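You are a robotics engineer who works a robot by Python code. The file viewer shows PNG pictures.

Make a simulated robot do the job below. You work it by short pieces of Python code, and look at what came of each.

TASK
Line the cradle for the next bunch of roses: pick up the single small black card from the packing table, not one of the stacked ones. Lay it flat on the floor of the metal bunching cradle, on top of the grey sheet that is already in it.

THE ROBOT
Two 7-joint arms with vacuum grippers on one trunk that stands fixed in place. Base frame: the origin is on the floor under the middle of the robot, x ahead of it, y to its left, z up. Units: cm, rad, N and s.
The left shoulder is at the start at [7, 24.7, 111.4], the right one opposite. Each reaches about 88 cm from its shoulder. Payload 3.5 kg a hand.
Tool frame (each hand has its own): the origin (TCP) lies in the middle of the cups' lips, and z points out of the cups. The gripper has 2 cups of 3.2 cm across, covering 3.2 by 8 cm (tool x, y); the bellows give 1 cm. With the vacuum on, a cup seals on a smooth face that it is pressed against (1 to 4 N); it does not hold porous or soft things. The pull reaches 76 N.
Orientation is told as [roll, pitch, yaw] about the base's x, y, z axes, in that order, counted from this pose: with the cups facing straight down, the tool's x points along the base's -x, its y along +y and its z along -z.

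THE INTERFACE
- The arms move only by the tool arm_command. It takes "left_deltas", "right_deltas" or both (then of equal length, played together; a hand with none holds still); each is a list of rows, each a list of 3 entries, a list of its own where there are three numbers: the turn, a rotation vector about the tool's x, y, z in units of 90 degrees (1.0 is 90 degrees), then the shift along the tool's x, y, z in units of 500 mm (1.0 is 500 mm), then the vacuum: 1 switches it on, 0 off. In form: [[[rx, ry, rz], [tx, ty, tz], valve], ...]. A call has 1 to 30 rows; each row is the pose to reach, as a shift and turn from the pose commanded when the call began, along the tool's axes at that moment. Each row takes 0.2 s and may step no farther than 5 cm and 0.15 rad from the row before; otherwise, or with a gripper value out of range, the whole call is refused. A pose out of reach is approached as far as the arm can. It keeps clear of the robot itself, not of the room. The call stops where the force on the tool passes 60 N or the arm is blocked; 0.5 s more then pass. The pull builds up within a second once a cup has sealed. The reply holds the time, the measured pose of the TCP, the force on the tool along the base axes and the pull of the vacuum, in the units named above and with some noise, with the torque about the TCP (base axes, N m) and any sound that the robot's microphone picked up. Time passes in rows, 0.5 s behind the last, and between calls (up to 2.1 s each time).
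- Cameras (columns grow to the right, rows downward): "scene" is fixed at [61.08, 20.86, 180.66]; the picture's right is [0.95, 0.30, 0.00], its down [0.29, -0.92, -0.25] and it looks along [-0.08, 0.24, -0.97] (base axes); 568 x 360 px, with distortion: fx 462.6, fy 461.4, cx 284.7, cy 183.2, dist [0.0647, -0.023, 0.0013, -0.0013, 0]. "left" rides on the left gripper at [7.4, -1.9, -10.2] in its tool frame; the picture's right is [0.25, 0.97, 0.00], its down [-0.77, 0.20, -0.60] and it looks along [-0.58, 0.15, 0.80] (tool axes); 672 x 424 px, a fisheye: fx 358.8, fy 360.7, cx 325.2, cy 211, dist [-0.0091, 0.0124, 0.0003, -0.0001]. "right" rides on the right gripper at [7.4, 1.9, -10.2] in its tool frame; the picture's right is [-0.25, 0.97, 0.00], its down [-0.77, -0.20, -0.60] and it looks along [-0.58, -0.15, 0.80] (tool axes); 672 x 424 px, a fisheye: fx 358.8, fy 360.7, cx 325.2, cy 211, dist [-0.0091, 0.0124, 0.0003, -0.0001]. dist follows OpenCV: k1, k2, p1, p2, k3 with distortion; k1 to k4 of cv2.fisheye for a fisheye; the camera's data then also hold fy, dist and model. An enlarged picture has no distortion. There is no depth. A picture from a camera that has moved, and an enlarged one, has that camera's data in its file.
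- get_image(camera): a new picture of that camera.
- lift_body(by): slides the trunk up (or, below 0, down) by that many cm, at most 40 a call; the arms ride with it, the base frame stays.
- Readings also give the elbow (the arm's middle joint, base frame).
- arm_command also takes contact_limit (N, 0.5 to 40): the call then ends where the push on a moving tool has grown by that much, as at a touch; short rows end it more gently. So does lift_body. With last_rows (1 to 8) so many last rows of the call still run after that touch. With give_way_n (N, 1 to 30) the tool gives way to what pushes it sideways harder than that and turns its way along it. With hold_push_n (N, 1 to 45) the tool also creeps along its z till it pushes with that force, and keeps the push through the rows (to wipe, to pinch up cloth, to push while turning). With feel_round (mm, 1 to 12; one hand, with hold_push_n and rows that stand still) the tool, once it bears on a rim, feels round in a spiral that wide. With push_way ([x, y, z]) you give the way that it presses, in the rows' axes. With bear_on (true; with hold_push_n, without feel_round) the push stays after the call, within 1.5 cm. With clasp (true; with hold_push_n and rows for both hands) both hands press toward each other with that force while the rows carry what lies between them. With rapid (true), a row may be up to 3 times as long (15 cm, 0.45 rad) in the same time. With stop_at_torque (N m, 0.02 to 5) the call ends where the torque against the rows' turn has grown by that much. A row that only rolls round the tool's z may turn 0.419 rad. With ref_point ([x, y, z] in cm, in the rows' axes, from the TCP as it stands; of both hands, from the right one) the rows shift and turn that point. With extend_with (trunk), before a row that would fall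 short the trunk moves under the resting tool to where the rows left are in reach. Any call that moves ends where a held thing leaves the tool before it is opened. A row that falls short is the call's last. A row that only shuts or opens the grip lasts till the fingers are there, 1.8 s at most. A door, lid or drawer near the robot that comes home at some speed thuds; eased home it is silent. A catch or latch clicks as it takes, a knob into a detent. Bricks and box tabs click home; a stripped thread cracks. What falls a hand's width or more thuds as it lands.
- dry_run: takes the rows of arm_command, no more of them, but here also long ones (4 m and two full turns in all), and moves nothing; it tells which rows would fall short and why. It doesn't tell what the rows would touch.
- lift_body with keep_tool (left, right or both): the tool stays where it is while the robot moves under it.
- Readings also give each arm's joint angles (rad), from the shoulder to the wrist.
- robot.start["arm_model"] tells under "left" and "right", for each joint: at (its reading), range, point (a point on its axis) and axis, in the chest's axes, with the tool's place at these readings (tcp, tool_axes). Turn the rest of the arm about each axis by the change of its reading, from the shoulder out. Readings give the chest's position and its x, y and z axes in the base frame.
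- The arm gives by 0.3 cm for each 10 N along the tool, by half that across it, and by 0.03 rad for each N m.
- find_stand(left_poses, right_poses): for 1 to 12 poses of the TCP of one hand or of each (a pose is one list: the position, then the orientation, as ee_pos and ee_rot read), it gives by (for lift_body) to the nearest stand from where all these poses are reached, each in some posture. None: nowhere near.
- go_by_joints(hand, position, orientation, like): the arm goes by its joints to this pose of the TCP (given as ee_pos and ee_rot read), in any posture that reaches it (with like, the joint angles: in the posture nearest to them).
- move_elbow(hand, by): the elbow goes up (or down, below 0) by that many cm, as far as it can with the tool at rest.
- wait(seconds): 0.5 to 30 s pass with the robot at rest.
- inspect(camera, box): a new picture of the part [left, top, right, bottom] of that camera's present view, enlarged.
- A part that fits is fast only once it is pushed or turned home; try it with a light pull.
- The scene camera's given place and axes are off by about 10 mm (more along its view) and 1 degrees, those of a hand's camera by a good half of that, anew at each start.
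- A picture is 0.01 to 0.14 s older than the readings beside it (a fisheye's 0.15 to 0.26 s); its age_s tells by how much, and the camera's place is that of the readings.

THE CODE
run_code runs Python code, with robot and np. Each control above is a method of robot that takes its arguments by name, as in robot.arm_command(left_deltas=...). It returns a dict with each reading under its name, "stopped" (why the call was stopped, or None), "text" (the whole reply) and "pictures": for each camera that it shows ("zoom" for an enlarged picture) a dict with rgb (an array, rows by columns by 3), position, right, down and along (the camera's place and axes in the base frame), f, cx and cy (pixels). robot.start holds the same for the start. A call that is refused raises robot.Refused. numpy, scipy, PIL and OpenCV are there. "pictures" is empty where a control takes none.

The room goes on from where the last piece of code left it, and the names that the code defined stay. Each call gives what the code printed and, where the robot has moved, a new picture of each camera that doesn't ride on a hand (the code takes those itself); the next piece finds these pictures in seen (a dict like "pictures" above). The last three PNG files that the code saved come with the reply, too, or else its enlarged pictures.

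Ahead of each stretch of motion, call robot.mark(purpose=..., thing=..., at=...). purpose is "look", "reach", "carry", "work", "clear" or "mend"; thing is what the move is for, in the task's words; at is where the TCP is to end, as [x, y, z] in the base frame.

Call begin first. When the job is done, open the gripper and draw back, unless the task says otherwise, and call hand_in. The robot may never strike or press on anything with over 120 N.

Request:
begin()

```text
The code runs in /workdir/runs/start0.
time: 0.0
left_ee_pos: [36.75, 54.57, 116.68]
left_ee_rot: [-0.001, 0.0, 0.0]
left_wrist_force: [-0.6, 0.4, -0.8]
left_torque: [-0.02, 0.0, -0.02]
left_pull: 0.1
left_joint angles: [2.731, 0.016, -1.213, 1.709, -0.925, -1.091, -0.319]
left_elbow: [22.37, 28.16, 143.7]
right_ee_pos: [48.15, 9.5, 110.33]
right_ee_rot: [0.001, 0.0, -0.001]
right_wrist_force: [0.1, 0.5, 0.7]
right_torque: [-0.02, 0.02, -0.03]
right_pull: 0.0
right_joint angles: [2.416, -0.251, 1.129, 1.239, 1.218, -0.983, -0.089]
right_elbow: [30.51, -13.05, 135.72]
trunk travel left (down, up): [-61.0, 23.0]
chest position: [0.0, 0.14, 111.36]
chest axes: [[1.0, 0.0004, -0.0001], [-0.0004, 1.0, -0.0002], [0.0001, 0.0002, 1.0]]
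at 0 s; pictures: scene
```

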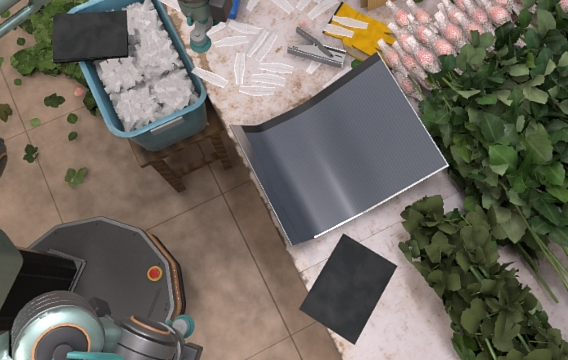

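```python
from PIL import Image
import json
print(robot.start.keys())
print(robot.start['arm_model'])
for c in ['scene','left','right']:
    r=robot.get_image(camera=c)
    p=r['pictures'][c]
    print(c,{k:v for k,v in p.items() if k!='rgb'})
    im=Image.fromarray(p['rgb'])
    im=im.resize((im.width*2,im.height*2),Image.LANCZOS)
    im.save(f'{c}0.png')
```

```text
dict_keys(['stopped', 'text', 'time', 'left_ee_pos', 'left_ee_rot', 'left_wrist_force', 'left_torque', 'left_pull', 'left_joint angles', 'left_elbow', 'right_ee_pos', 'right_ee_rot', 'right_wrist_force', 'right_torque', 'right_pull', 'right_joint angles', 'right_elbow', 'trunk travel left (down, up)', 'chest position', 'chest axes', 'pictures', 'arm_model'])
{'left': {'at': [2.73092, 0.01606, -1.2137, 1.7092, -0.92415, -1.09048, -0.31922], 'range': [[-1.15192, 2.96706], [-0.40143, 2.56563], [-2.56563, 2.56563], [0.03491, 2.51327], [-1.46608, 1.46608], [-2.00713, 2.00713], [-3.00197, 3.00197]], 'point': [[6.99, 17.4, 0.01], [6.99, 24.65, 0.01], [11.26, 24.82, 9.84], [22.22, 28.13, 32.29], [30.15, 52.28, 27.92], [36.69, 54.45, 24.34], [36.69, 54.45, 18.84]], 'axis': [[0.0, -1.0, -0.0002], [-0.9169, -0.0001, 0.3991], [-0.399, -0.0159, -0.9168], [-0.8613, 0.3495, 0.3688], [0.4386, 0.145, 0.8869], [0.3142, -0.9494, -0.0002], [-0.0001, -0.0003, 1.0]], 'slides': [False, False, False, False, False, False, False], 'tcp': [36.69, 54.45, 5.34], 'tool_axes': [[-1.0, -0.0004, -0.0001], [-0.0004, 1.0, 0.0003], [0.0001, 0.0003, -1.0]]}, 'right': {'at': [2.41571, -0.2522, 1.1294, 1.23866, 1.21772, -0.98314, -0.08954], 'range': [[-1.15192, 2.96706], [-0.40143, 2.56563], [-2.56563, 2.56563], [0.03491, 2.51327], [-1.46608, 1.46608], [-2.00713, 2.00713], [-3.00197, 3.00197]], 'point': [[6.99, -17.44, 0.0], [6.99, -24.69, 0.0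], [13.87, -22.02, 7.77], [30.47, -13.06, 24.48], [41.67, 10.06, 22.17], [48.11, 9.49, 17.86], [48.11, 9.49, 12.36]], 'axis': [[0.0, -1.0, -0.0002], [0.748, 0.0001, -0.6637], [0.6427, 0.2493, 0.7244], [-0.7471, 0.4136, 0.5204], [-0.5522, 0.0498, -0.8322], [-0.089, -0.996, -0.0006], [0.0001, 0.0005, -1.0]], 'slides': [False, False, False, False, False, False, False], 'tcp': [48.11, 9.5, -1.14], 'tool_axes': [[-1.0, -0.0004, -0.0001], [-0.0004, 1.0, 0.0005], [0.0001, 0.0005, -1.0]]}}
scene {'position': array([ 61.08,  20.86, 180.66]), 'right': array([0.9541, 0.2996, 0.    ]), 'down': array([ 0.2897, -0.9226, -0.2548]), 'along': array([-0.0763,  0.2431, -0.967 ]), 'f': 462.6, 'cx': 284.7, 'cy': 183.2, 'fy': 461.4, 'dist': array([ 0.0647, -0.023 ,  0.0013, -0.0013,  0.    ]), 'model': 'radial', 'age_s': 0.136}
left {'position': array([ 29.41,  52.52, 126.78]), 'right': array([-0.2525,  0.9676, -0.0013]), 'down': array([0.771 , 0.202 , 0.6039]), 'along': array([ 0.5846,  0.1515, -0.7971]), 'f': 358.8, 'cx': 325.2, 'cy': 211.0, 'fy': 360.7, 'dist': array([-0.0091,  0.0124,  0.0003, -0.0001]), 'model': 'fisheye', 'age_s': 0.198}
right {'position': array([ 40.67,  11.48, 120.53]), 'right': array([2.526e-01, 9.676e-01, 6.000e-04]), 'down': array([ 0.7708, -0.2016,  0.6042]), 'along': array([ 0.5848, -0.1521, -0.7968]), 'f': 358.8, 'cx': 325.2, 'cy': 211.0, 'fy': 360.7, 'dist': array([-0.0091,  0.0124,  0.0003, -0.0001]), 'model': 'fisheye', 'age_s': 0.216}
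at 0 s; pictures: scene0.png, left0.png, right0.png
```

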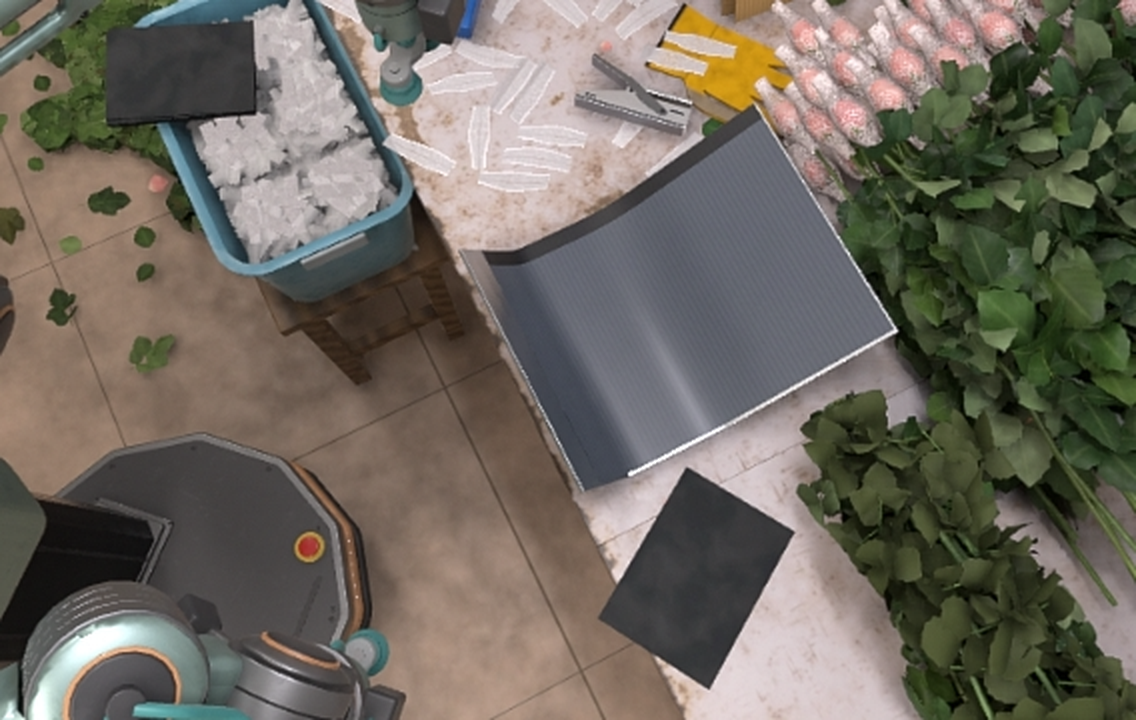

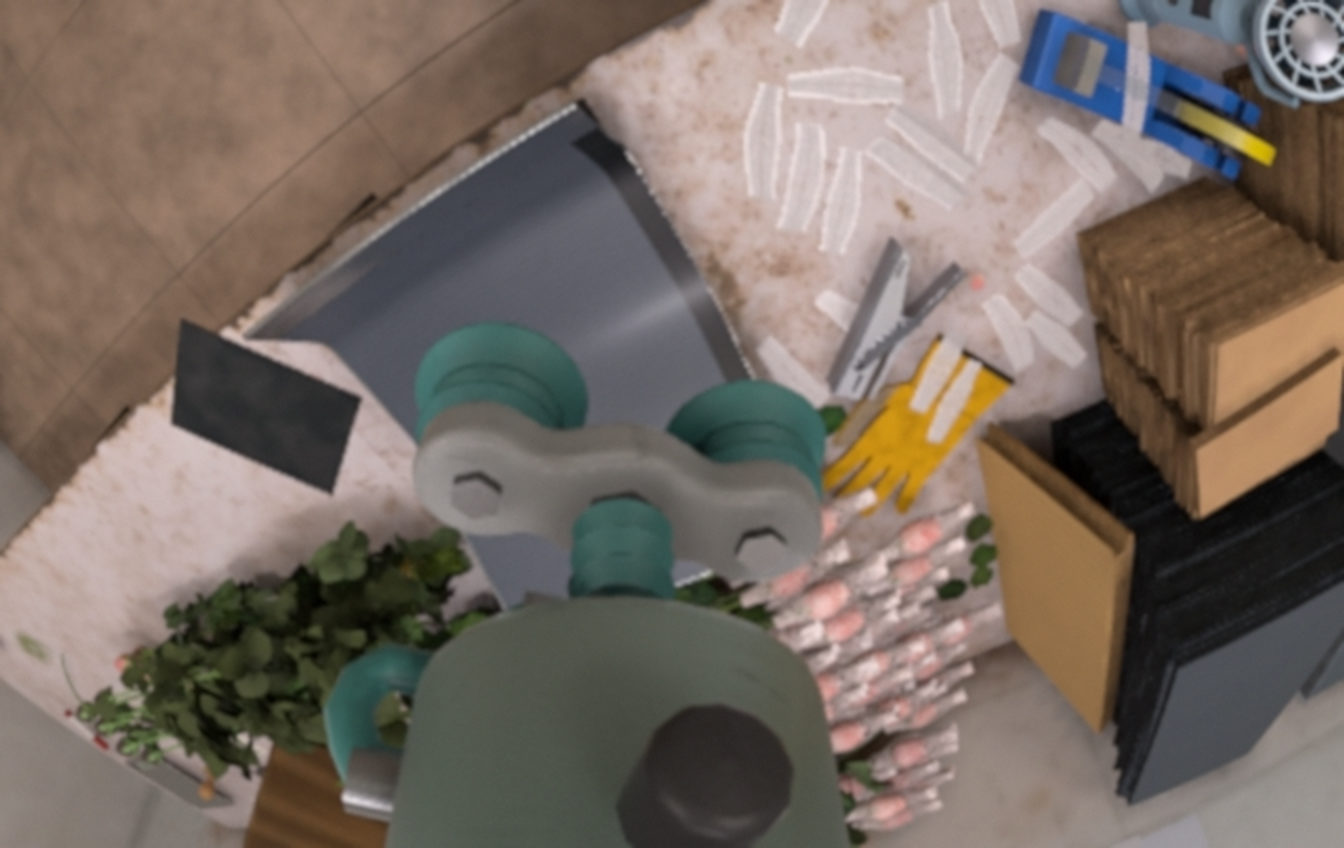

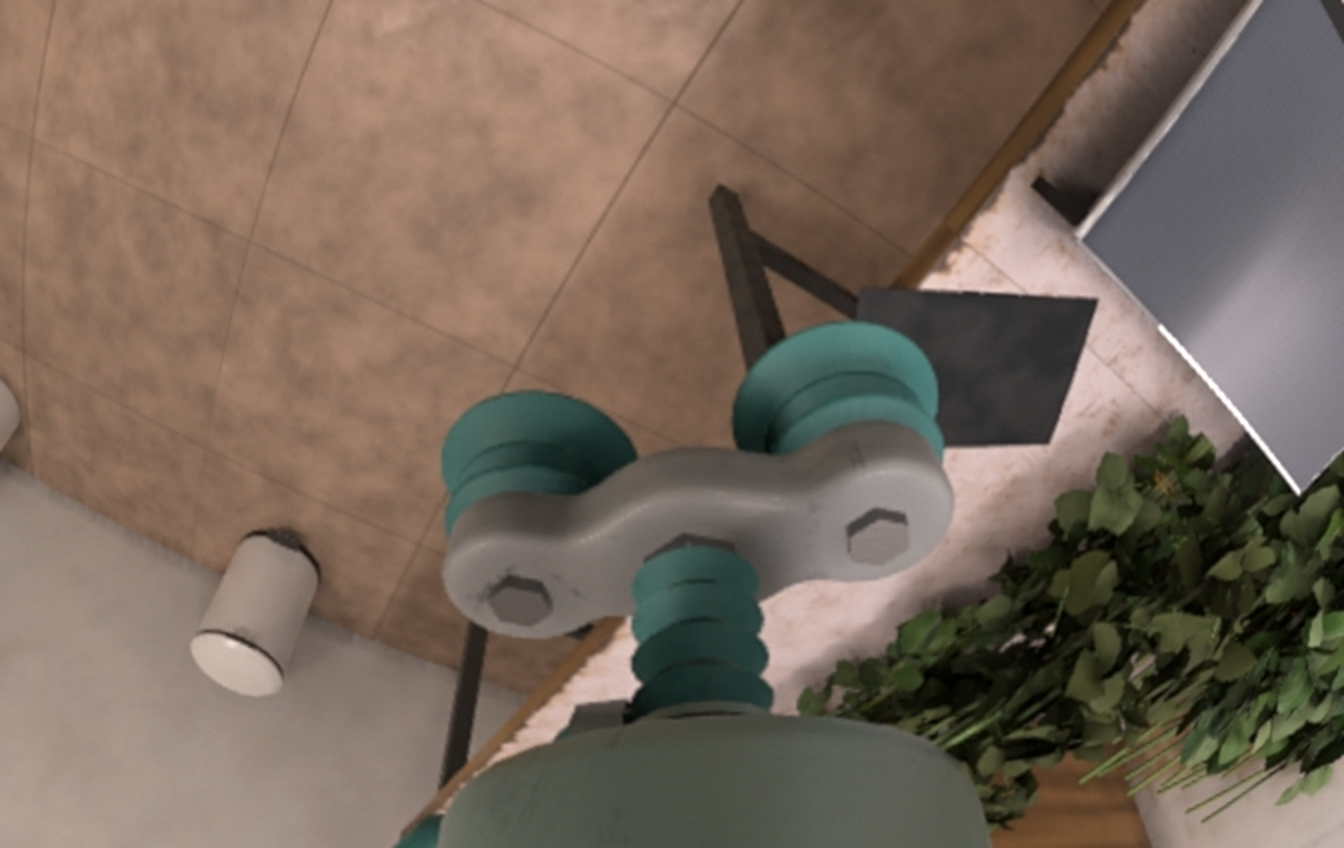

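```python
import cv2
P={c:robot.get_image(camera=c)['pictures'][c] for c in ['scene','left','right']}
def ray(p,u,v):
    K=np.array([[p['f'],0,p['cx']],[0,p.get('fy',p['f']),p['cy']],[0,0,1.]])
    pt=np.array([[[u,v]]],float)
    if p.get('model')=='fisheye':
        n=cv2.fisheye.undistortPoints(pt,K,np.array(p['dist'],float))[0,0]
    elif p.get('dist') is not None:
        n=cv2.undistortPoints(pt,K,np.array(p['dist'],float))[0,0]
    else:
        n=np.array([(u-p['cx'])/p['f'],(v-p['cy'])/p.get('fy',p['f'])])
    d=n[0]*np.array(p['right'])+n[1]*np.array(p['down'])+np.array(p['along'])
    return np.array(p['position'],float),d/np.linalg.norm(d)
def tri(rs):
    A=np.zeros((3,3));b=np.zeros(3)
    for o,d in rs:
        M=np.eye(3)-np.outer(d,d);A+=M;b+=M@o
    x=np.linalg.solve(A,b)
    return x,[round(float(np.linalg.norm(np.cross(x-o,d))),2) for o,d in rs]
def onz(r,z):
    o,d=r;return o+d*(z-o[2])/d[2]
def proj(p,X):
    X=np.atleast_2d(X).astype(float)-np.array(p['position'])
    c=np.stack([X@np.array(p['right']),X@np.array(p['down']),X@np.array(p['along'])],1)
    K=np.array([[p['f'],0,p['cx']],[0,p.get('fy',p['f']),p['cy']],[0,0,1.]])
    if p.get('model')=='fisheye':
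        return cv2.fisheye.projectPoints(c[None],np.zeros(3),np.zeros(3),K,np.array(p['dist'],float))[0][0]
    d=p.get('dist'); d=np.zeros(5) if d is None else np.array(d,float)
    return cv2.projectPoints(c,np.zeros(3),np.zeros(3),K,d)[0][:,0]
Z={}
for n,c,b in [('a','scene',[210,30,470,270]),('b','scene',[280,215,420,355]),('c','left',[60,20,400,320])]:
    r=robot.inspect(camera=c,box=b);z=r['pictures']['zoom'];Z[n]=z
    print(n,z['rgb'].shape,{k:v for k,v in z.items() if k!='rgb'})
    Image.fromarray(z['rgb']).save(f'z{n}.png')
```

```text
a (357, 568, 3) {'position': array([ 61.08,  20.86, 180.66]), 'right': array([0.9541, 0.2996, 0.    ]), 'down': array([ 0.2897, -0.9226, -0.2548]), 'along': array([-0.0763,  0.2431, -0.967 ]), 'f': 690.8, 'cx': 202.3, 'cy': 227.8, 'age_s': 0.136}
b (357, 568, 3) {'position': array([ 61.08,  20.86, 180.66]), 'right': array([0.9541, 0.2996, 0.    ]), 'down': array([ 0.2897, -0.9226, -0.2548]), 'along': array([-0.0763,  0.2431, -0.967 ]), 'f': 1190.6, 'cx': 116.8, 'cy': -81.7, 'age_s': 0.136}
c (672, 672, 3) {'position': array([ 29.41,  52.52, 126.78]), 'right': array([-0.2525,  0.9676, -0.0013]), 'down': array([0.771 , 0.202 , 0.6039]), 'along': array([ 0.5846,  0.1515, -0.7971]), 'f': 526.3, 'cx': 548.2, 'cy': 430.0, 'age_s': 0.198}
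at 0 s; pictures: za.png, zb.png, zc.png
```

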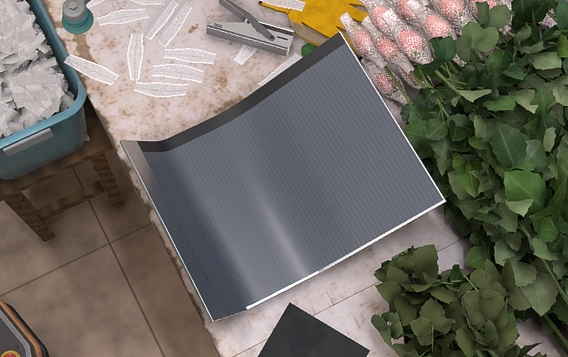

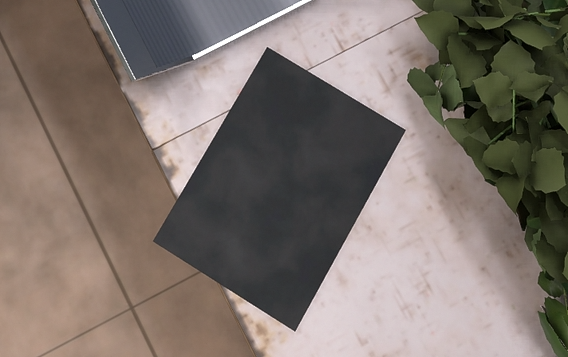

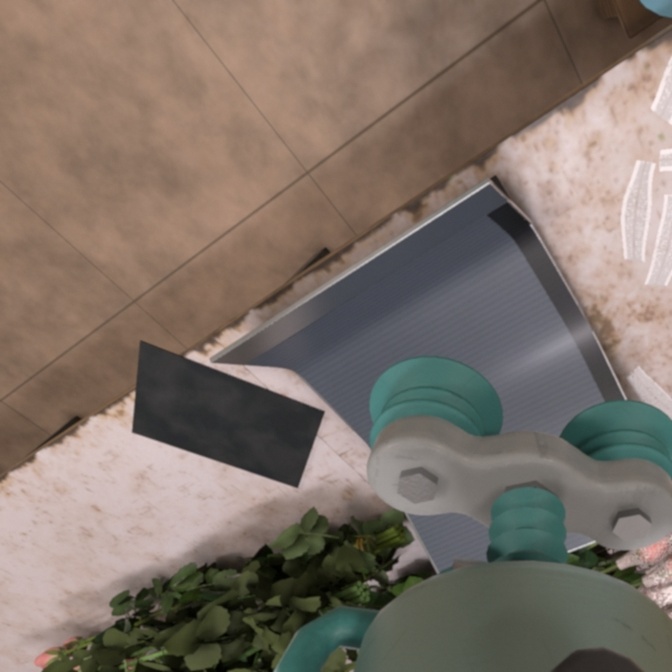

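```python
def h(u,v): return ((u+.5)/2-.5,(v+.5)/2-.5)
card={'A':[ray(Z['b'],267.5,47),ray(Z['c'],324,411),ray(P['right'],*h(1097,299))],
'B':[ray(Z['b'],405.5,129.5),ray(Z['c'],298,487),ray(P['right'],*h(1049,442))],
'C':[ray(Z['b'],295.5,331),ray(Z['c'],133,432)],
'D':[ray(Z['b'],153,240),ray(Z['c'],140,340.5),ray(P['right'],*h(861,288))]}
CC={}
for k,rs in card.items():
    x,e=tri(rs);CC[k]=x;print(k,x.round(2),e, tri(rs[:2])[0].round(2))
for a,b in ['AB','BC','CD','DA']:print(a,b,np.linalg.norm(CC[a]-CC[b]))
cr={'nearR':[ray(Z['a'],213,321),ray(Z['c'],211,360),ray(P['right'],*h(1078,236))],
'nearL':[ray(Z['a'],121,141),ray(Z['c'],494,178)],
'farR':[ray(Z['a'],445.5,202),ray(P['right'],*h(1299,495))],
}
for k,rs in cr.items():
    x,e=tri(rs);CC[k]=x;print(k,x.round(2),e)
for n,c,b in [('d','right',[490,0,672,260]),('e','scene',[220,40,400,160]),('f','scene',[275,150,455,260])]:
    r=robot.inspect(camera=c,box=b);z=r['pictures']['zoom'];Z[n]=z
    im=Image.fromarray(z['rgb']);im.resize((im.width*2,im.height*2),Image.LANCZOS).save(f'z{n}.png')
```

```text
A [68.17 38.06 79.74] [1.31, 1.1, 0.25] [68.05 38.16 80.23]
B [81.06 34.93 79.56] [1.26, 1.15, 0.13] [80.98 34.98 79.79]
C [76.42 17.16 80.04] [0.91, 0.91] [76.42 17.16 80.04]
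D [63.62 20.1  79.84] [1.14, 0.7, 0.49] [63.45 20.53 80.54]
A B 13.269104206430184
B C 18.373226124005654
C D 13.132226119007623
D A 18.523361154465597
nearR [58.45 31.3  87.83] [1.13, 0.89, 0.3]
nearL [38.44 51.73 89.16] [1.01, 1.01]
farR [84.77 57.21 89.65] [0.07, 0.07]
at 0 s; pictures: zd.png, ze.png, zf.png
```

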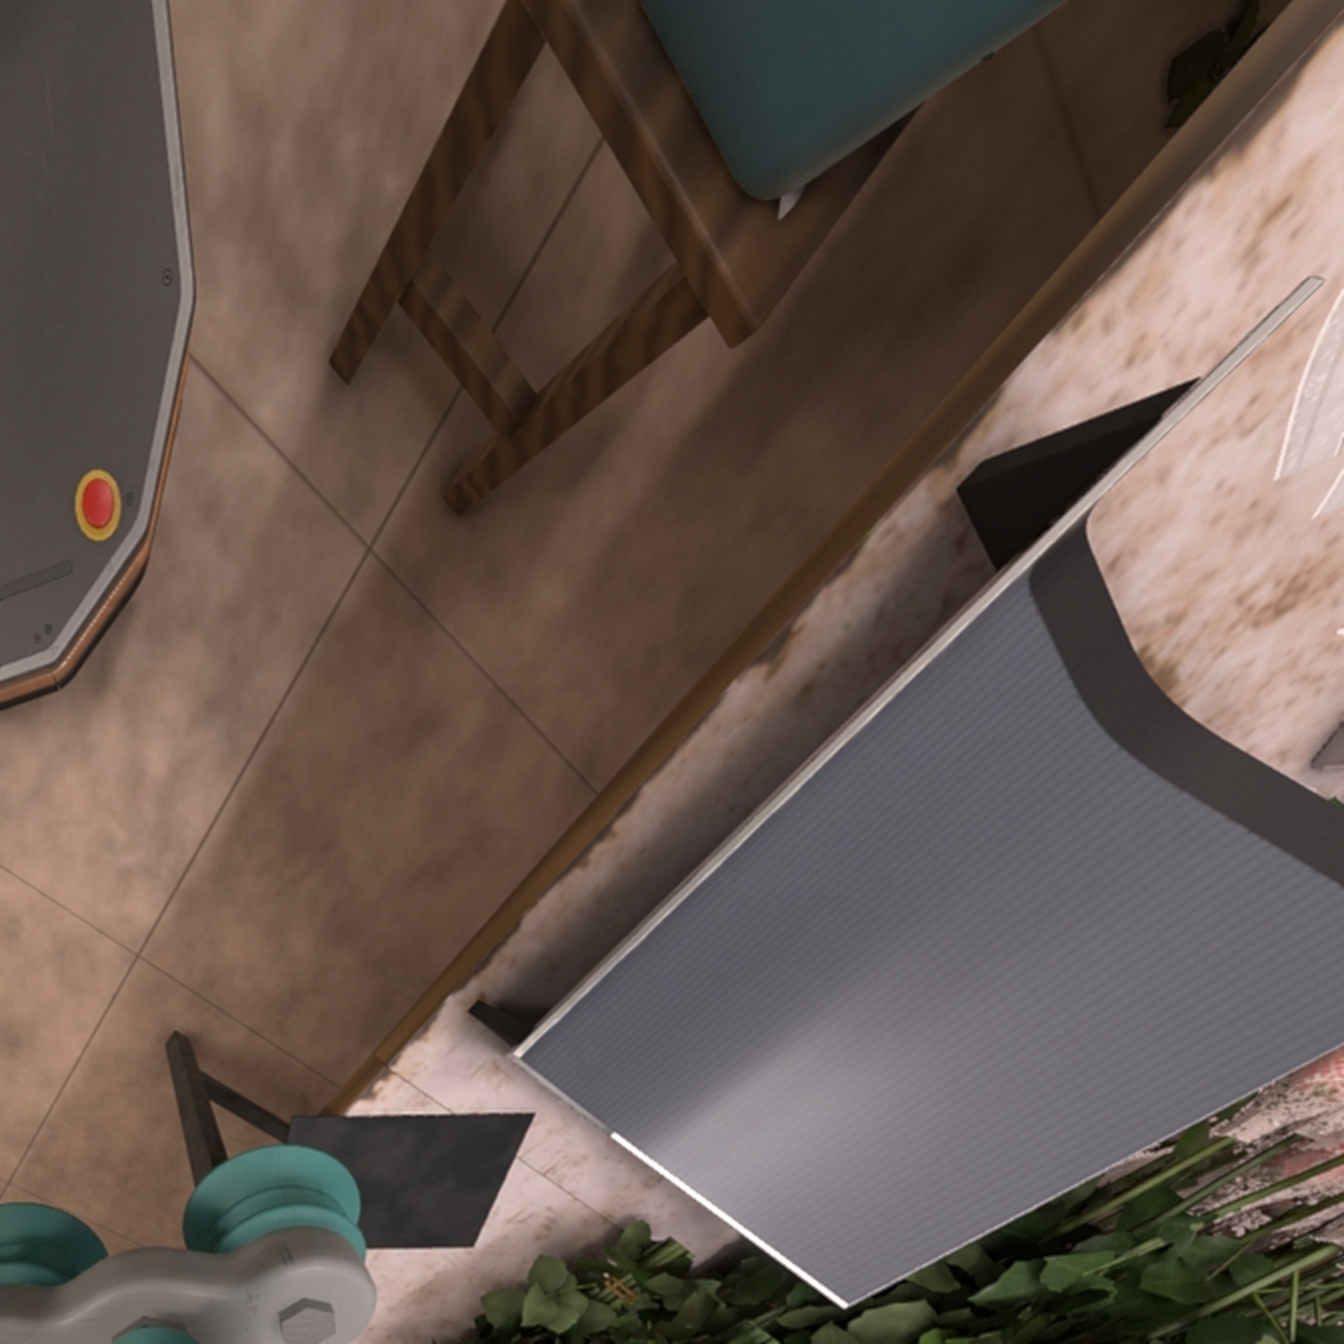

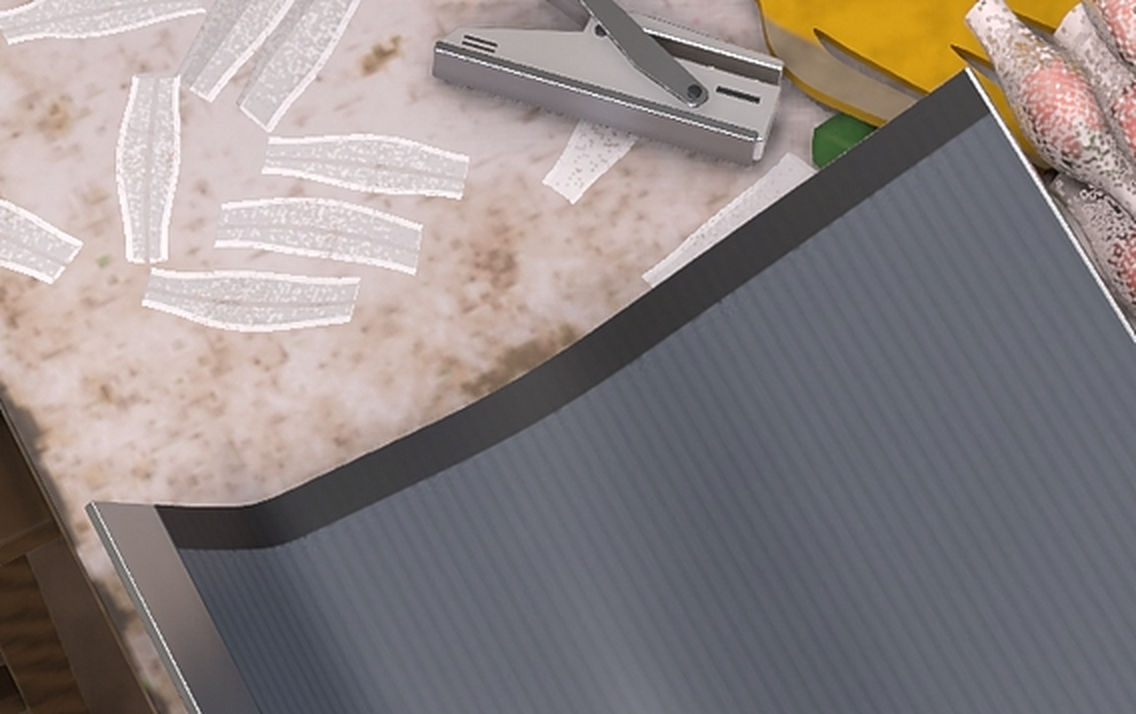

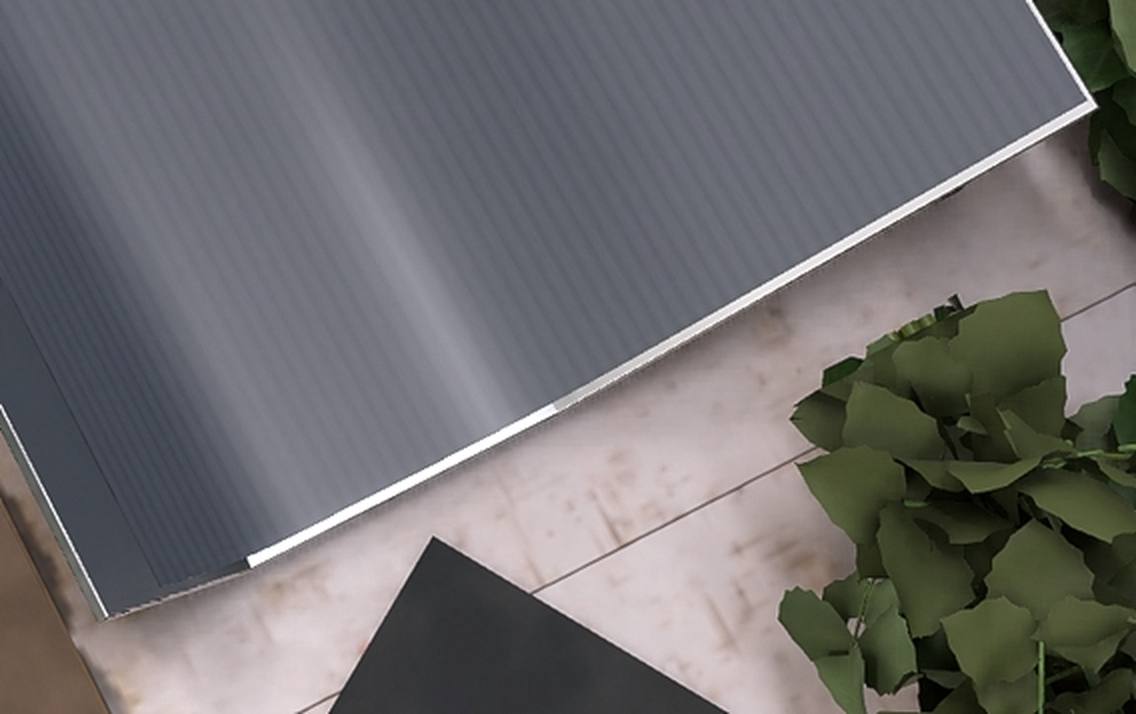

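```python
for n,c,b in [('g','scene',[160,0,250,70]),('h','scene',[150,295,230,360]),('i','left',[250,20,530,280])]:
    r=robot.inspect(camera=c,box=b);z=r['pictures']['zoom'];Z[n]=z
    im=Image.fromarray(z['rgb']);im.resize((im.width*2,im.height*2),Image.LANCZOS).save(f'z{n}.png')
for s in (1,-1):
    print(proj(Z['g'],[36.75,54.57+s*2.4,116.68])*2, proj(Z['h'],[48.15,9.5+s*2.4,110.33])*2)
    print(proj(P['left'],[36.75,54.57+s*2.4,116.68])*2, proj(P['right'],[48.15,9.5+s*2.4,110.33])*2)
```

```text
[[566.64320993 294.04773971]] [[452.76103742 493.88304218]]
[[784.64758114 447.10492647]] [[780.94043142 394.37905497]]
[[457.45327598 563.51045384]] [[319.56896294 871.46236825]]
[[524.57839468 392.33843778]] [[523.50849439 448.31444447]]
at 0 s; pictures: zg.png, zh.png, zi.png
```

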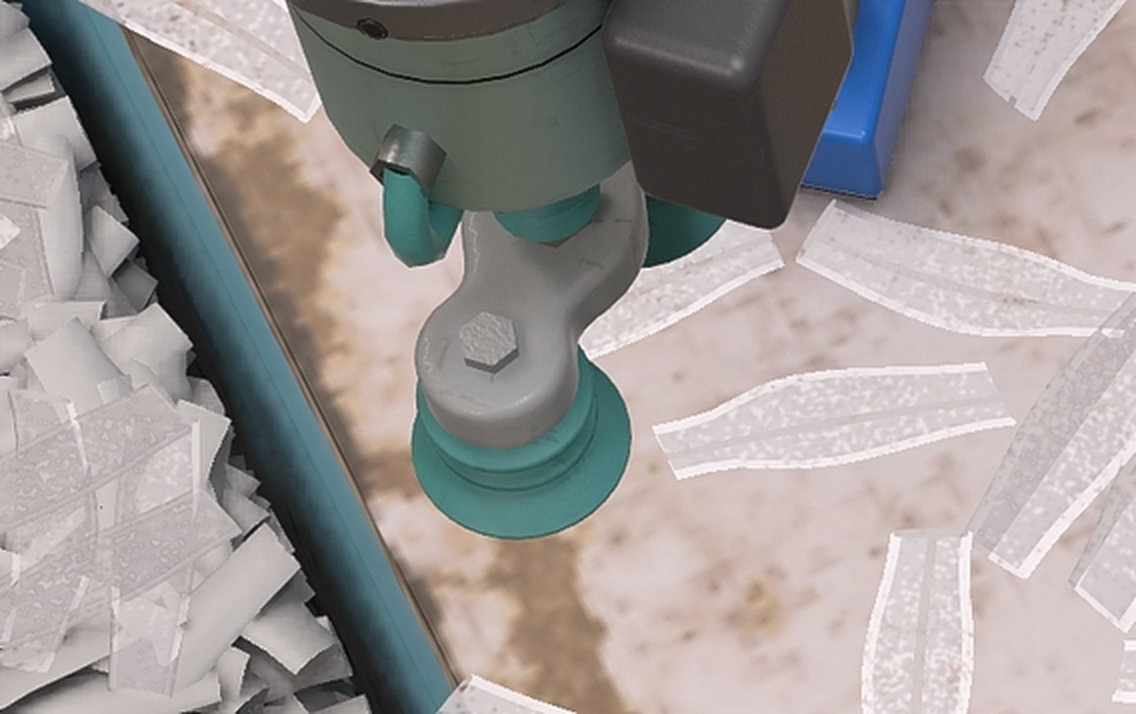

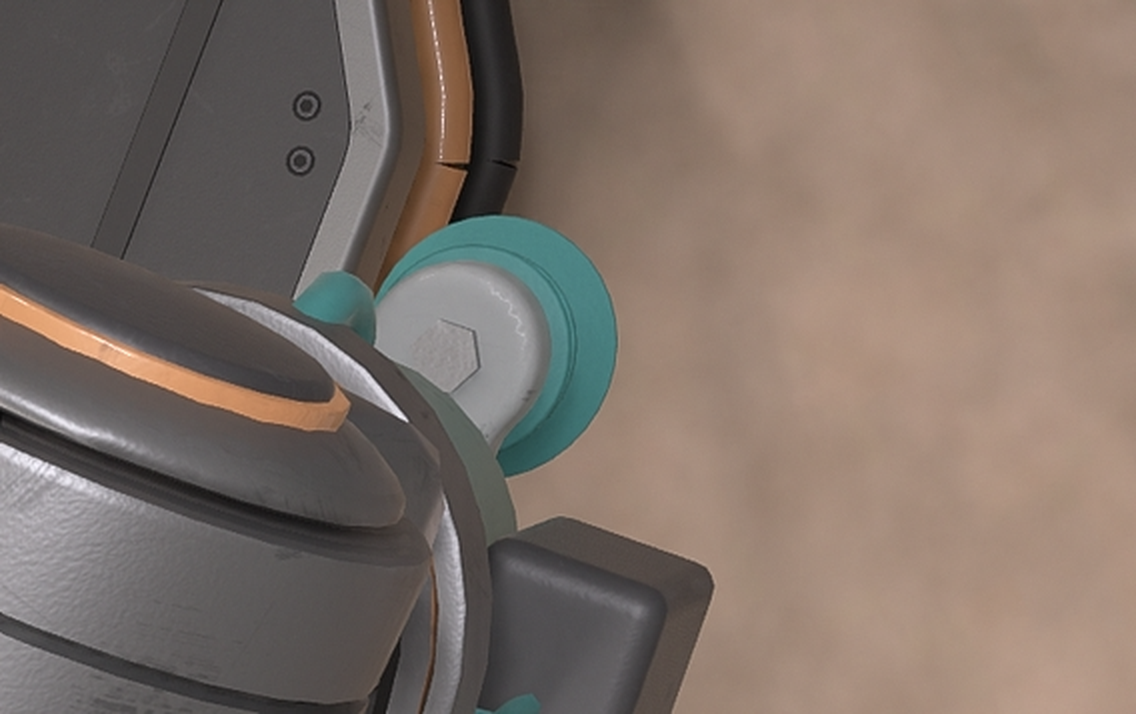

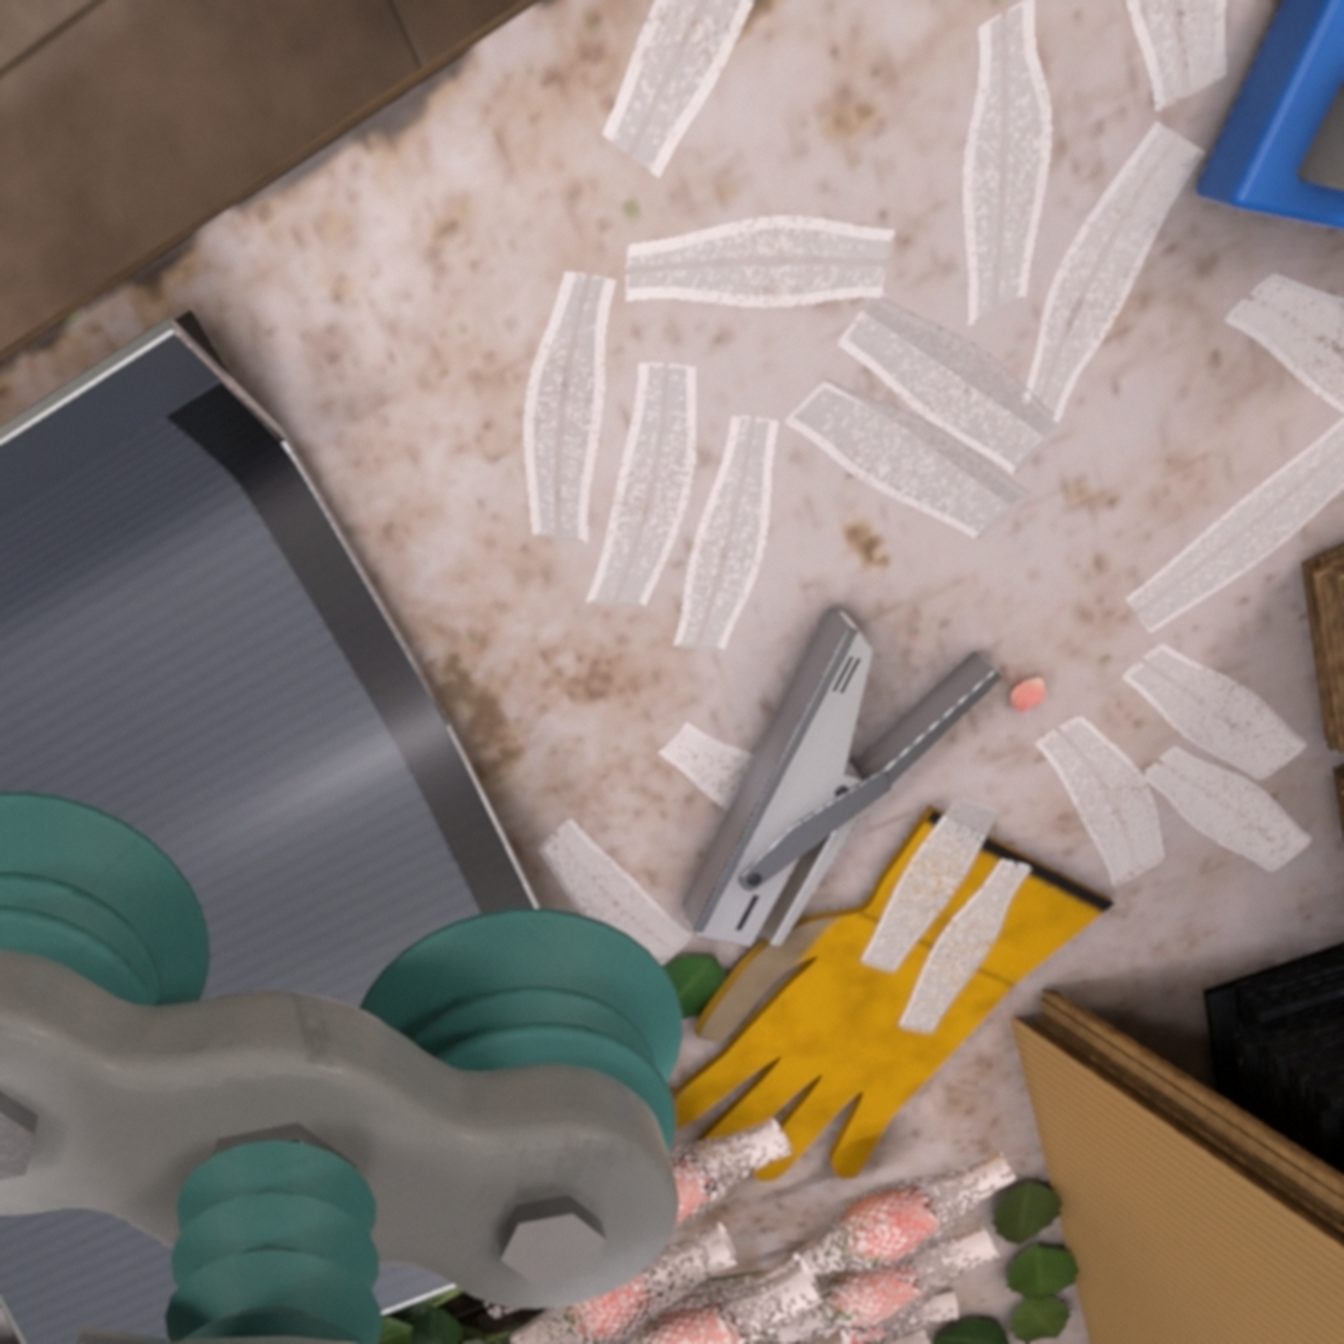

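```python
from scipy.optimize import least_squares
from scipy.spatial.transform import Rotation as Ro
V={**Z,'S':P['scene'],'L':P['left'],'R':P['right']}
cam={'a':0,'b':0,'e':0,'f':0,'g':0,'h':0,'S':0,'c':1,'i':1,'L':1,'d':2,'R':2}
def o2(n,u,v): return (n,)+h(u,v)
obs={'A':[('b',267.5,47),('c',324,411),o2('R',1097,299),o2('d',535,1113)],
'B':[('b',405.5,129.5),('c',298,487),o2('R',1049,442),o2('d',472,1246)],
'C':[('b',295.5,331),('c',133,432)],
'D':[('b',153,240),('c',140,340.5),o2('R',861,288),o2('d',292,1117)],
'nearR':[o2('f',105,619),('c',211,360),o2('d',514,1055)],
'nearL':[o2('e',89,505),o2('i',174,324),o2('d',1318,278)],
'farR':[o2('f',1097,106),o2('d',846,1308)],
'button':[o2('S',309,546),o2('d',98,504)],
'pivot':[o2('e',695,93),o2('i',753,880)],
'sh1':[o2('e',155,506),o2('i',222,384)],
'sh2':[o2('e',180,548),o2('i',168,417)],
'flR':[o2('f',248,562),o2('d',613,1135)],
'tile1':[o2('S',445,386),o2('d',370,549),('c',309,173)],
'tile2':[('b',133,308),o2('R',675,103),('c',135,301),o2('d',138,956)],
}
tp=[((128,262),(628,245)),((167,262),(627,299)),((133,75),(893,231)),((142,303),(566,272)),((352,321),(532,535)),((360,279),(587,541)),((415,274),(587,601)),((463,199),(675,645)),((270,131),(787,421)),((210,101),(838,346)),((543,181),(688,723)),((574,204),(659,753)),((642,276),(570,819)),((82,243),(657,177)),((53,283),(603,137)),((103,261),(631,208))]
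for j,(a,b) in enumerate(tp): obs[f't{j}']=[o2('e',*a),o2('i',*b)]
obs['t4'].append(o2('d',1277,479))
LT=np.array([36.75,54.57,116.68]);RT=np.array([48.15,9.5,110.33]);ey=np.array([0,2.4,0])
rims=[('g',LT-ey,[(412,450),(440,508),(522,539),(600,506),(632,440),(610,378)]),('g',LT+ey,[(690,255),(724,222),(650,267)]),
('h',RT+ey,[(500,215),(580,248),(618,340),(590,425),(520,474),(420,240)]),
('L',LT-ey,[(416,390),(440,342),(497,322),(560,348),(587,400)]),('L',LT+ey,[(668,425),(700,392),(755,379),(810,400),(826,440)]),
('R',RT-ey,[(442,460),(470,410),(530,391),(600,412),(636,456)]),('R',RT+ey,[(733,415),(770,352),(855,321),(915,342),(938,390)])]
def corr(p,e):
    q=dict(p);M=np.stack([p['right'],p['down'],p['along']],1)
    q['position']=np.array(p['position'])+M@e[:3]
    M=M@Ro.from_rotvec(e[3:]).as_matrix()
    q['right'],q['down'],q['along']=M.T
    return q
keys=list(obs)
X0=np.array([tri([ray(V[n],u,v) for n,u,v in obs[k]])[0] for k in keys])
def res(x,verbose=False):
    E=x[:18].reshape(3,6);zt=x[18];X=x[19:].reshape(-1,3)
    W={n:corr(V[n],E[cam[n]]) for n in cam}
    r=[]
    for k,Xk in zip(keys,X):
        rr=[]
        for n,u,v in obs[k]:
            o,d=ray(W[n],u,v);w=Xk-o;w/=np.linalg.norm(w)
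            rr+=list((w-d)/0.0015)
        r+=rr
        if k in 'ABCD': r.append((Xk[2]-zt-0.1)/0.05)
        if k[0]=='t' and k[1]!='i': r.append((Xk[2]-zt-0.1)/0.3)
        if k[:4]=='tile': r.append(Xk[2]/0.1)
        if verbose: print(k,Xk.round(2),np.abs(rr).max().round(1))
    for n,c,pts in rims:
        rr=[(np.linalg.norm(onz(ray(W[n],*h(*q)),c[2])-c)-1.6)/0.12 for q in pts]
        r+=rr
        if verbose: print(n,np.round(rr,1))
    r+=list(E[0]/np.array([1,1,1.5,.017,.017,.017]))
    for i in (1,2): r+=list(E[i]/np.array([.6,.6,.9,.01,.01,.01]))
    return np.array(r)
s=least_squares(res,np.r_[np.zeros(18),80,X0.ravel()],loss='soft_l1',x_scale='jac',max_nfev=60)
res(s.x,True);E=s.x[:18].reshape(3,6);print(E.round(3),s.x[18])
XX=dict(zip(keys,s.x[19:].reshape(-1,3)))
for a,b in ['AB','BC','CD','DA']:print(a,b,np.linalg.norm(XX[a]-XX[b]))
```

```text
A [69.19 37.71 75.62] 1.1
B [82.58 34.62 75.6 ] 1.9
C [78.07 15.79 75.6 ] 1.1
D [65.   18.8  75.63] 3.5
nearR [59.09 30.31 84.62] 1.3
nearL [37.7  51.39 84.5 ] 1.1
farR [85.12 56.77 86.49] 0.2
button [11.35 13.44  3.81] 0.1
pivot [53.51 78.8  77.75] 0.9
sh1 [39.43 53.06 82.31] 0.1
sh2 [40.82 51.7  82.24] 0.4
flR [62.48 33.21 89.92] 2.3
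tile1 [2.399e+01 4.841e+01 2.000e-02] 193.8
tile2 [6.598e+01 6.450e+00 1.000e-02] 124.2
t0 [33.17 65.09 75.54] 0.4
t1 [34.7  65.69 75.51] 0.4
t2 [30.43 73.39 75.51] 0.6
t3 [34.46 63.39 75.65] 0.4
t4 [42.98 65.41 75.42] 1.0
t5 [42.68 67.42 75.61] 0.4
t6 [44.8  68.28 75.66] 0.3
t7 [45.57 72.26 75.58] 0.7
t8 [36.83 72.72 75.53] 0.6
t9 [34.08 73.26 75.61] 0.9
t10 [48.49 74.12 75.57] 0.8
t11 [50.03 73.53 75.57] 0.8
t12 [53.77 71.1  75.7 ] 0.4
t13 [31.1  65.23 75.58] 0.3
t14 [30.54 63.13 75.58] 0.5
t15 [32.15 64.77 75.55] 0.5
g [ 0.5 -0.4 -0.7 -0.5  0.4  1.1]
g [-0.2 -0.2 -0.6]
h [-0.5 -0.3  0.4  1.1  1.5  0. ]
L [-0.1 -0.7 -0.5 -0.5 -0. ]
L [ 0.7  0.7  0.2 -0.2 -0.7]
R [-0.5 -0.3  0.3  0.5  0.4]
R [ 0.4  0.7  0.8  0.4 -0.5]
[[-1.010e-01  4.760e-01 -4.750e-01 -1.600e-02 -8.000e-03 -1.400e-02]
 [ 2.070e-01  2.270e-01 -6.070e-01  2.300e-02  2.800e-02 -3.000e-03]
 [-4.650e-01 -3.960e-01  1.961e+00  1.000e-03 -9.000e-03 -2.100e-02]] 75.511165174917
A B 13.74068966869597
B C 19.368397322598724
C D 13.407377300397984
D A 19.370903358985842
at 0 s; pictures: none, as the robot has not moved
```

```python
for k in ['tile1','tile2']:
    for n,u,v in obs[k]: print(k,n,onz(ray(V[n],u,v),0).round(1))
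print(onz(ray(V['S'],*h(125,446)),0), onz(ray(V['S'],*h(52,263)),0), onz(ray(V['R'],*h(249,241)),0),onz(ray(V['c'],545,2),0))
```

```text
tile1 S [24.1 55.   0. ]
tile1 d [23.4 52.4  0. ]
tile1 c [66.9  7.6 -0. ]
tile2 b [66.5 11.4  0. ]
tile2 R [66.   9.1  0. ]
tile2 c [109.2 -35.8   0. ]
tile2 d [66.1  9.1  0. ]
[-30.96089633  25.18199559   0.        ] [-60.56117085  55.68514067   0.        ] [ 65.33490145 -77.44933457   0.        ] [25.38862565 50.68408771  0.        ]
at 0 s; pictures: none, as the robot has not moved
```

```python
obs['tile1']=[o2('S',445,386),o2('d',370,549)]
obs['tile2']=[('b',133,308),o2('R',675,103),('c',309,173),o2('d',138,956)]
obs.pop('flR',None)
keys=list(obs)
X0=np.array([tri([ray(V[n],u,v) for n,u,v in obs[k]])[0] for k in keys])
s=least_squares(res,np.r_[np.zeros(18),80,X0.ravel()],x_scale='jac',max_nfev=60)
res(s.x,True);E=s.x[:18].reshape(3,6);np.set_printoptions(suppress=True);print(E.round(3),s.x[18])
cov=np.linalg.inv(s.jac.T@s.jac);print(np.sqrt(np.diag(cov))[:25].round(3))
XX=dict(zip(keys,s.x[19:].reshape(-1,3)))
for a,b in ['AB','BC','CD','DA']:print(a,b,np.linalg.norm(XX[a]-XX[b]))
```

```text
A [68.72 37.52 78.27] 0.6
B [81.75 34.44 78.26] 0.8
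C [77.47 16.   78.27] 0.1
D [64.27 19.15 78.28] 0.6
nearR [58.91 30.35 86.43] 0.3
nearL [38.1  51.25 86.4 ] 0.5
farR [84.37 55.83 89.18] 0.1
button [18.06 15.18 27.07] 0.3
pivot [53.76 77.47 80.17] 0.2
sh1 [39.88 52.82 83.93] 0.6
sh2 [41.24 51.48 83.84] 0.1
tile1 [24.28 51.77 -0.  ] 0.5
tile2 [ 6.677e+01  9.040e+00 -1.000e-02] 0.6
t0 [34.01 64.28 78.23] 0.2
t1 [35.47 64.85 78.19] 0.4
t2 [31.47 72.14 78.31] 0.2
t3 [35.22 62.66 78.31] 0.1
t4 [43.43 64.52 78.32] 0.3
t5 [43.16 66.49 78.23] 0.2
t6 [45.22 67.3  78.27] 0.1
t7 [45.99 71.11 78.22] 0.2
t8 [37.57 71.53 78.25] 0.1
t9 [34.94 72.02 78.37] 0.6
t10 [48.83 72.9  78.2 ] 0.3
t11 [50.33 72.33 78.19] 0.3
t12 [53.95 70.   78.3 ] 0.4
t13 [32.03 64.41 78.3 ] 0.2
t14 [31.48 62.42 78.27] 0.0
t15 [33.03 63.98 78.24] 0.1
g [0.5 0.2 0.1 0.  0.3 0.5]
g [0.4 0.1 0.2]
h [0.4 0.1 0.  0.2 0.4 0.8]
L [ 0.3 -0.5 -0.1 -0.1  0.2]
L [0.2 0.3 0.1 0.1 0. ]
R [ 0.5  0.  -0.1 -0.3 -0.2]
R [ 0.2 -0.2  0.   0.4  0.7]
[[-0.512  1.089 -0.161 -0.008 -0.003 -0.012]
 [ 0.473 -0.074 -0.843 -0.003  0.011 -0.001]
 [-0.664 -0.342  1.597 -0.003  0.008  0.   ]] 78.16742576299335
[0.325 0.27  0.147 0.003 0.005 0.002 0.064 0.08  0.139 0.005 0.003 0.003
 0.061 0.067 0.153 0.004 0.003 0.003 0.186 0.198 0.134 0.188 0.245 0.145
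 0.193]
A B 13.392404723995659
B C 18.92721461712005
C D 13.566511278097005
D A 18.905918568541928
at 0 s; pictures: none, as the robot has not moved
```

```python
W={n:corr(V[n],E[cam[n]]) for n in cam}
ax=XX['nearL']-XX['nearR'];ax[2]=0;Lc=np.linalg.norm(ax);ax/=Lc;uu=np.array([ax[1],-ax[0],0]);O=XX['nearR']*[1,1,0]
print(Lc,ax,uu)
def loc(X): return np.array([(X-O)@uu,(X-O)@ax,X[2]])
def onv(r,v):
    o,d=r;return o+d*(v-(o-O)@ax)/(d@ax)
for k in ['farR','sh1','sh2']:print(k,loc(XX[k]).round(2))
print('scene, left end')
for q in [(92,503),(155,506),(200,506),(240,505),(270,497),(320,474),(400,437),(470,404),(520,378),(560,353),(640,297),(800,186),(966,69)]:
    print(q,loc(onv(ray(W['e'],*h(*q)),29.4)).round(2))
print('right cam, left end')
for q in [(1086,525),(1092,552),(1110,596),(1135,652),(1160,688),(1190,714),(1260,760),(1335,800)]:
    print(q,loc(onv(ray(W['d'],*h(*q)),29.4)).round(2))
print('left cam right end')
for q in [(211,360),(250,364),(285,369),(300,374),(330,405),(366,446),(410,520),(440,572)]:
    print(q,loc(onv(ray(W['c'],*q),0)).round(2))
for q in [(248,562),(555,407)]: print(loc(onz(ray(W['f'],*h(*q)),80)).round(2))
for q in [(285,441),(447,725)]: print(loc(onz(ray(W['i'],*h(*q)),80)).round(2))
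```

```text
29.49213270862912 [-0.70554412  0.708666    0.        ] [0.708666   0.70554412 0.        ]
farR [36.02  0.1  89.18]
sh1 [ 2.37 29.36 83.93]
sh2 [ 2.38 27.45 83.84]
scene, left end
(92, 503) [ 0.03 29.4  86.61]
(155, 506) [ 2.27 29.4  83.75]
(200, 506) [ 3.97 29.4  81.81]
(240, 505) [ 5.54 29.4  80.11]
(270, 497) [ 6.8  29.4  79.52]
(320, 474) [ 8.97 29.4  79.47]
(400, 437) [12.47 29.4  79.42]
(470, 404) [15.56 29.4  79.43]
(520, 378) [17.76 29.4  79.69]
(560, 353) [19.5 29.4 80.3]
(640, 297) [22.89 29.4  82.1 ]
(800, 186) [29.44 29.4  85.47]
(966, 69) [35.88 29.4  88.96]
right cam, left end
(1086, 525) [ 6.62 29.4  79.42]
(1092, 552) [ 8.13 29.4  79.26]
(1110, 596) [10.85 29.4  79.25]
(1135, 652) [14.59 29.4  79.3 ]
(1160, 688) [17.23 29.4  79.64]
(1190, 714) [19.26 29.4  80.29]
(1260, 760) [22.93 29.4  82.  ]
(1335, 800) [26.07 29.4  83.89]
left cam right end
(211, 360) [ 0.   -0.   86.42]
(250, 364) [ 2.58 -0.   83.28]
(285, 369) [ 5.37 -0.   80.14]
(300, 374) [ 6.88  0.   78.98]
(330, 405) [11.4   0.   79.11]
(366, 446) [17.54  0.   79.78]
(410, 520) [26.87  0.   83.84]
(440, 572) [33.59  0.   86.94]
[ 5.66  0.18 80.  ]
[17.69  0.16 80.  ]
[ 5.62 29.49 80.  ]
[17.41 29.45 80.  ]
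at 0 s; pictures: none, as the robot has not moved
```

```python
cc=np.mean([XX[k] for k in 'ABCD'],0);dl=(XX['A']-XX['D']+XX['B']-XX['C']);yaw0=np.arctan2(dl[1],dl[0])-np.pi/2
yaw1=np.arctan2(ax[1],ax[0])-np.pi/2
tg=O+12.3*uu+14.5*ax+[0,0,80.1]
print(cc,yaw0,tg,yaw1)
R0=np.diag([-1.,1,-1])
def Rm(rpy): return Ro.from_euler('xyz',rpy).as_matrix()@R0
def rows(p0,r0,poses,valve):
    Ra=Rm(r0);out=[]
    for i,(p,r) in enumerate(poses):
        v=valve[i] if hasattr(valve,'__len__') else valve
        out.append([(Ro.from_matrix(Ra.T@Rm(r)).as_rotvec()/(np.pi/2)).tolist(),(Ra.T@(np.array(p)-p0)/50).tolist(),v])
    return out
for dx in (0,-1,-2):
    g=cc+[dx,0,0]
    r=robot.find_stand(left_poses=[list(g+[0,0,-0.7])+[0,0,yaw0],list(g+[0,0,14])+[0,0,yaw0],list(tg)+[0,0,yaw1],list(tg+[0,0,14])+[0,0,yaw1]])
    print(dx,r['text'])
p0=LT;r0=[0,0,0]
r=robot.dry_run(left_deltas=rows(p0,r0,[(cc+[0,0,14],[0,0,yaw0]),(cc+[0,0,5],[0,0,yaw0]),(cc+[0,0,-.7],[0,0,yaw0]),(cc+[0,0,14],[0,0,yaw0]),(tg+[0,0,12],[0,0,yaw1]),(tg,[0,0,yaw1])],0))
print(r['text'])
```

```text
[73.04992134 26.77682858 78.26798433] -0.2328232513962376 [57.39837    49.29976664 80.1       ] 0.7831906627251435
0 by: None
-1 by: -10.0
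-2 by: 0.0
every row is in reach
at 0 s; pictures: scene
```

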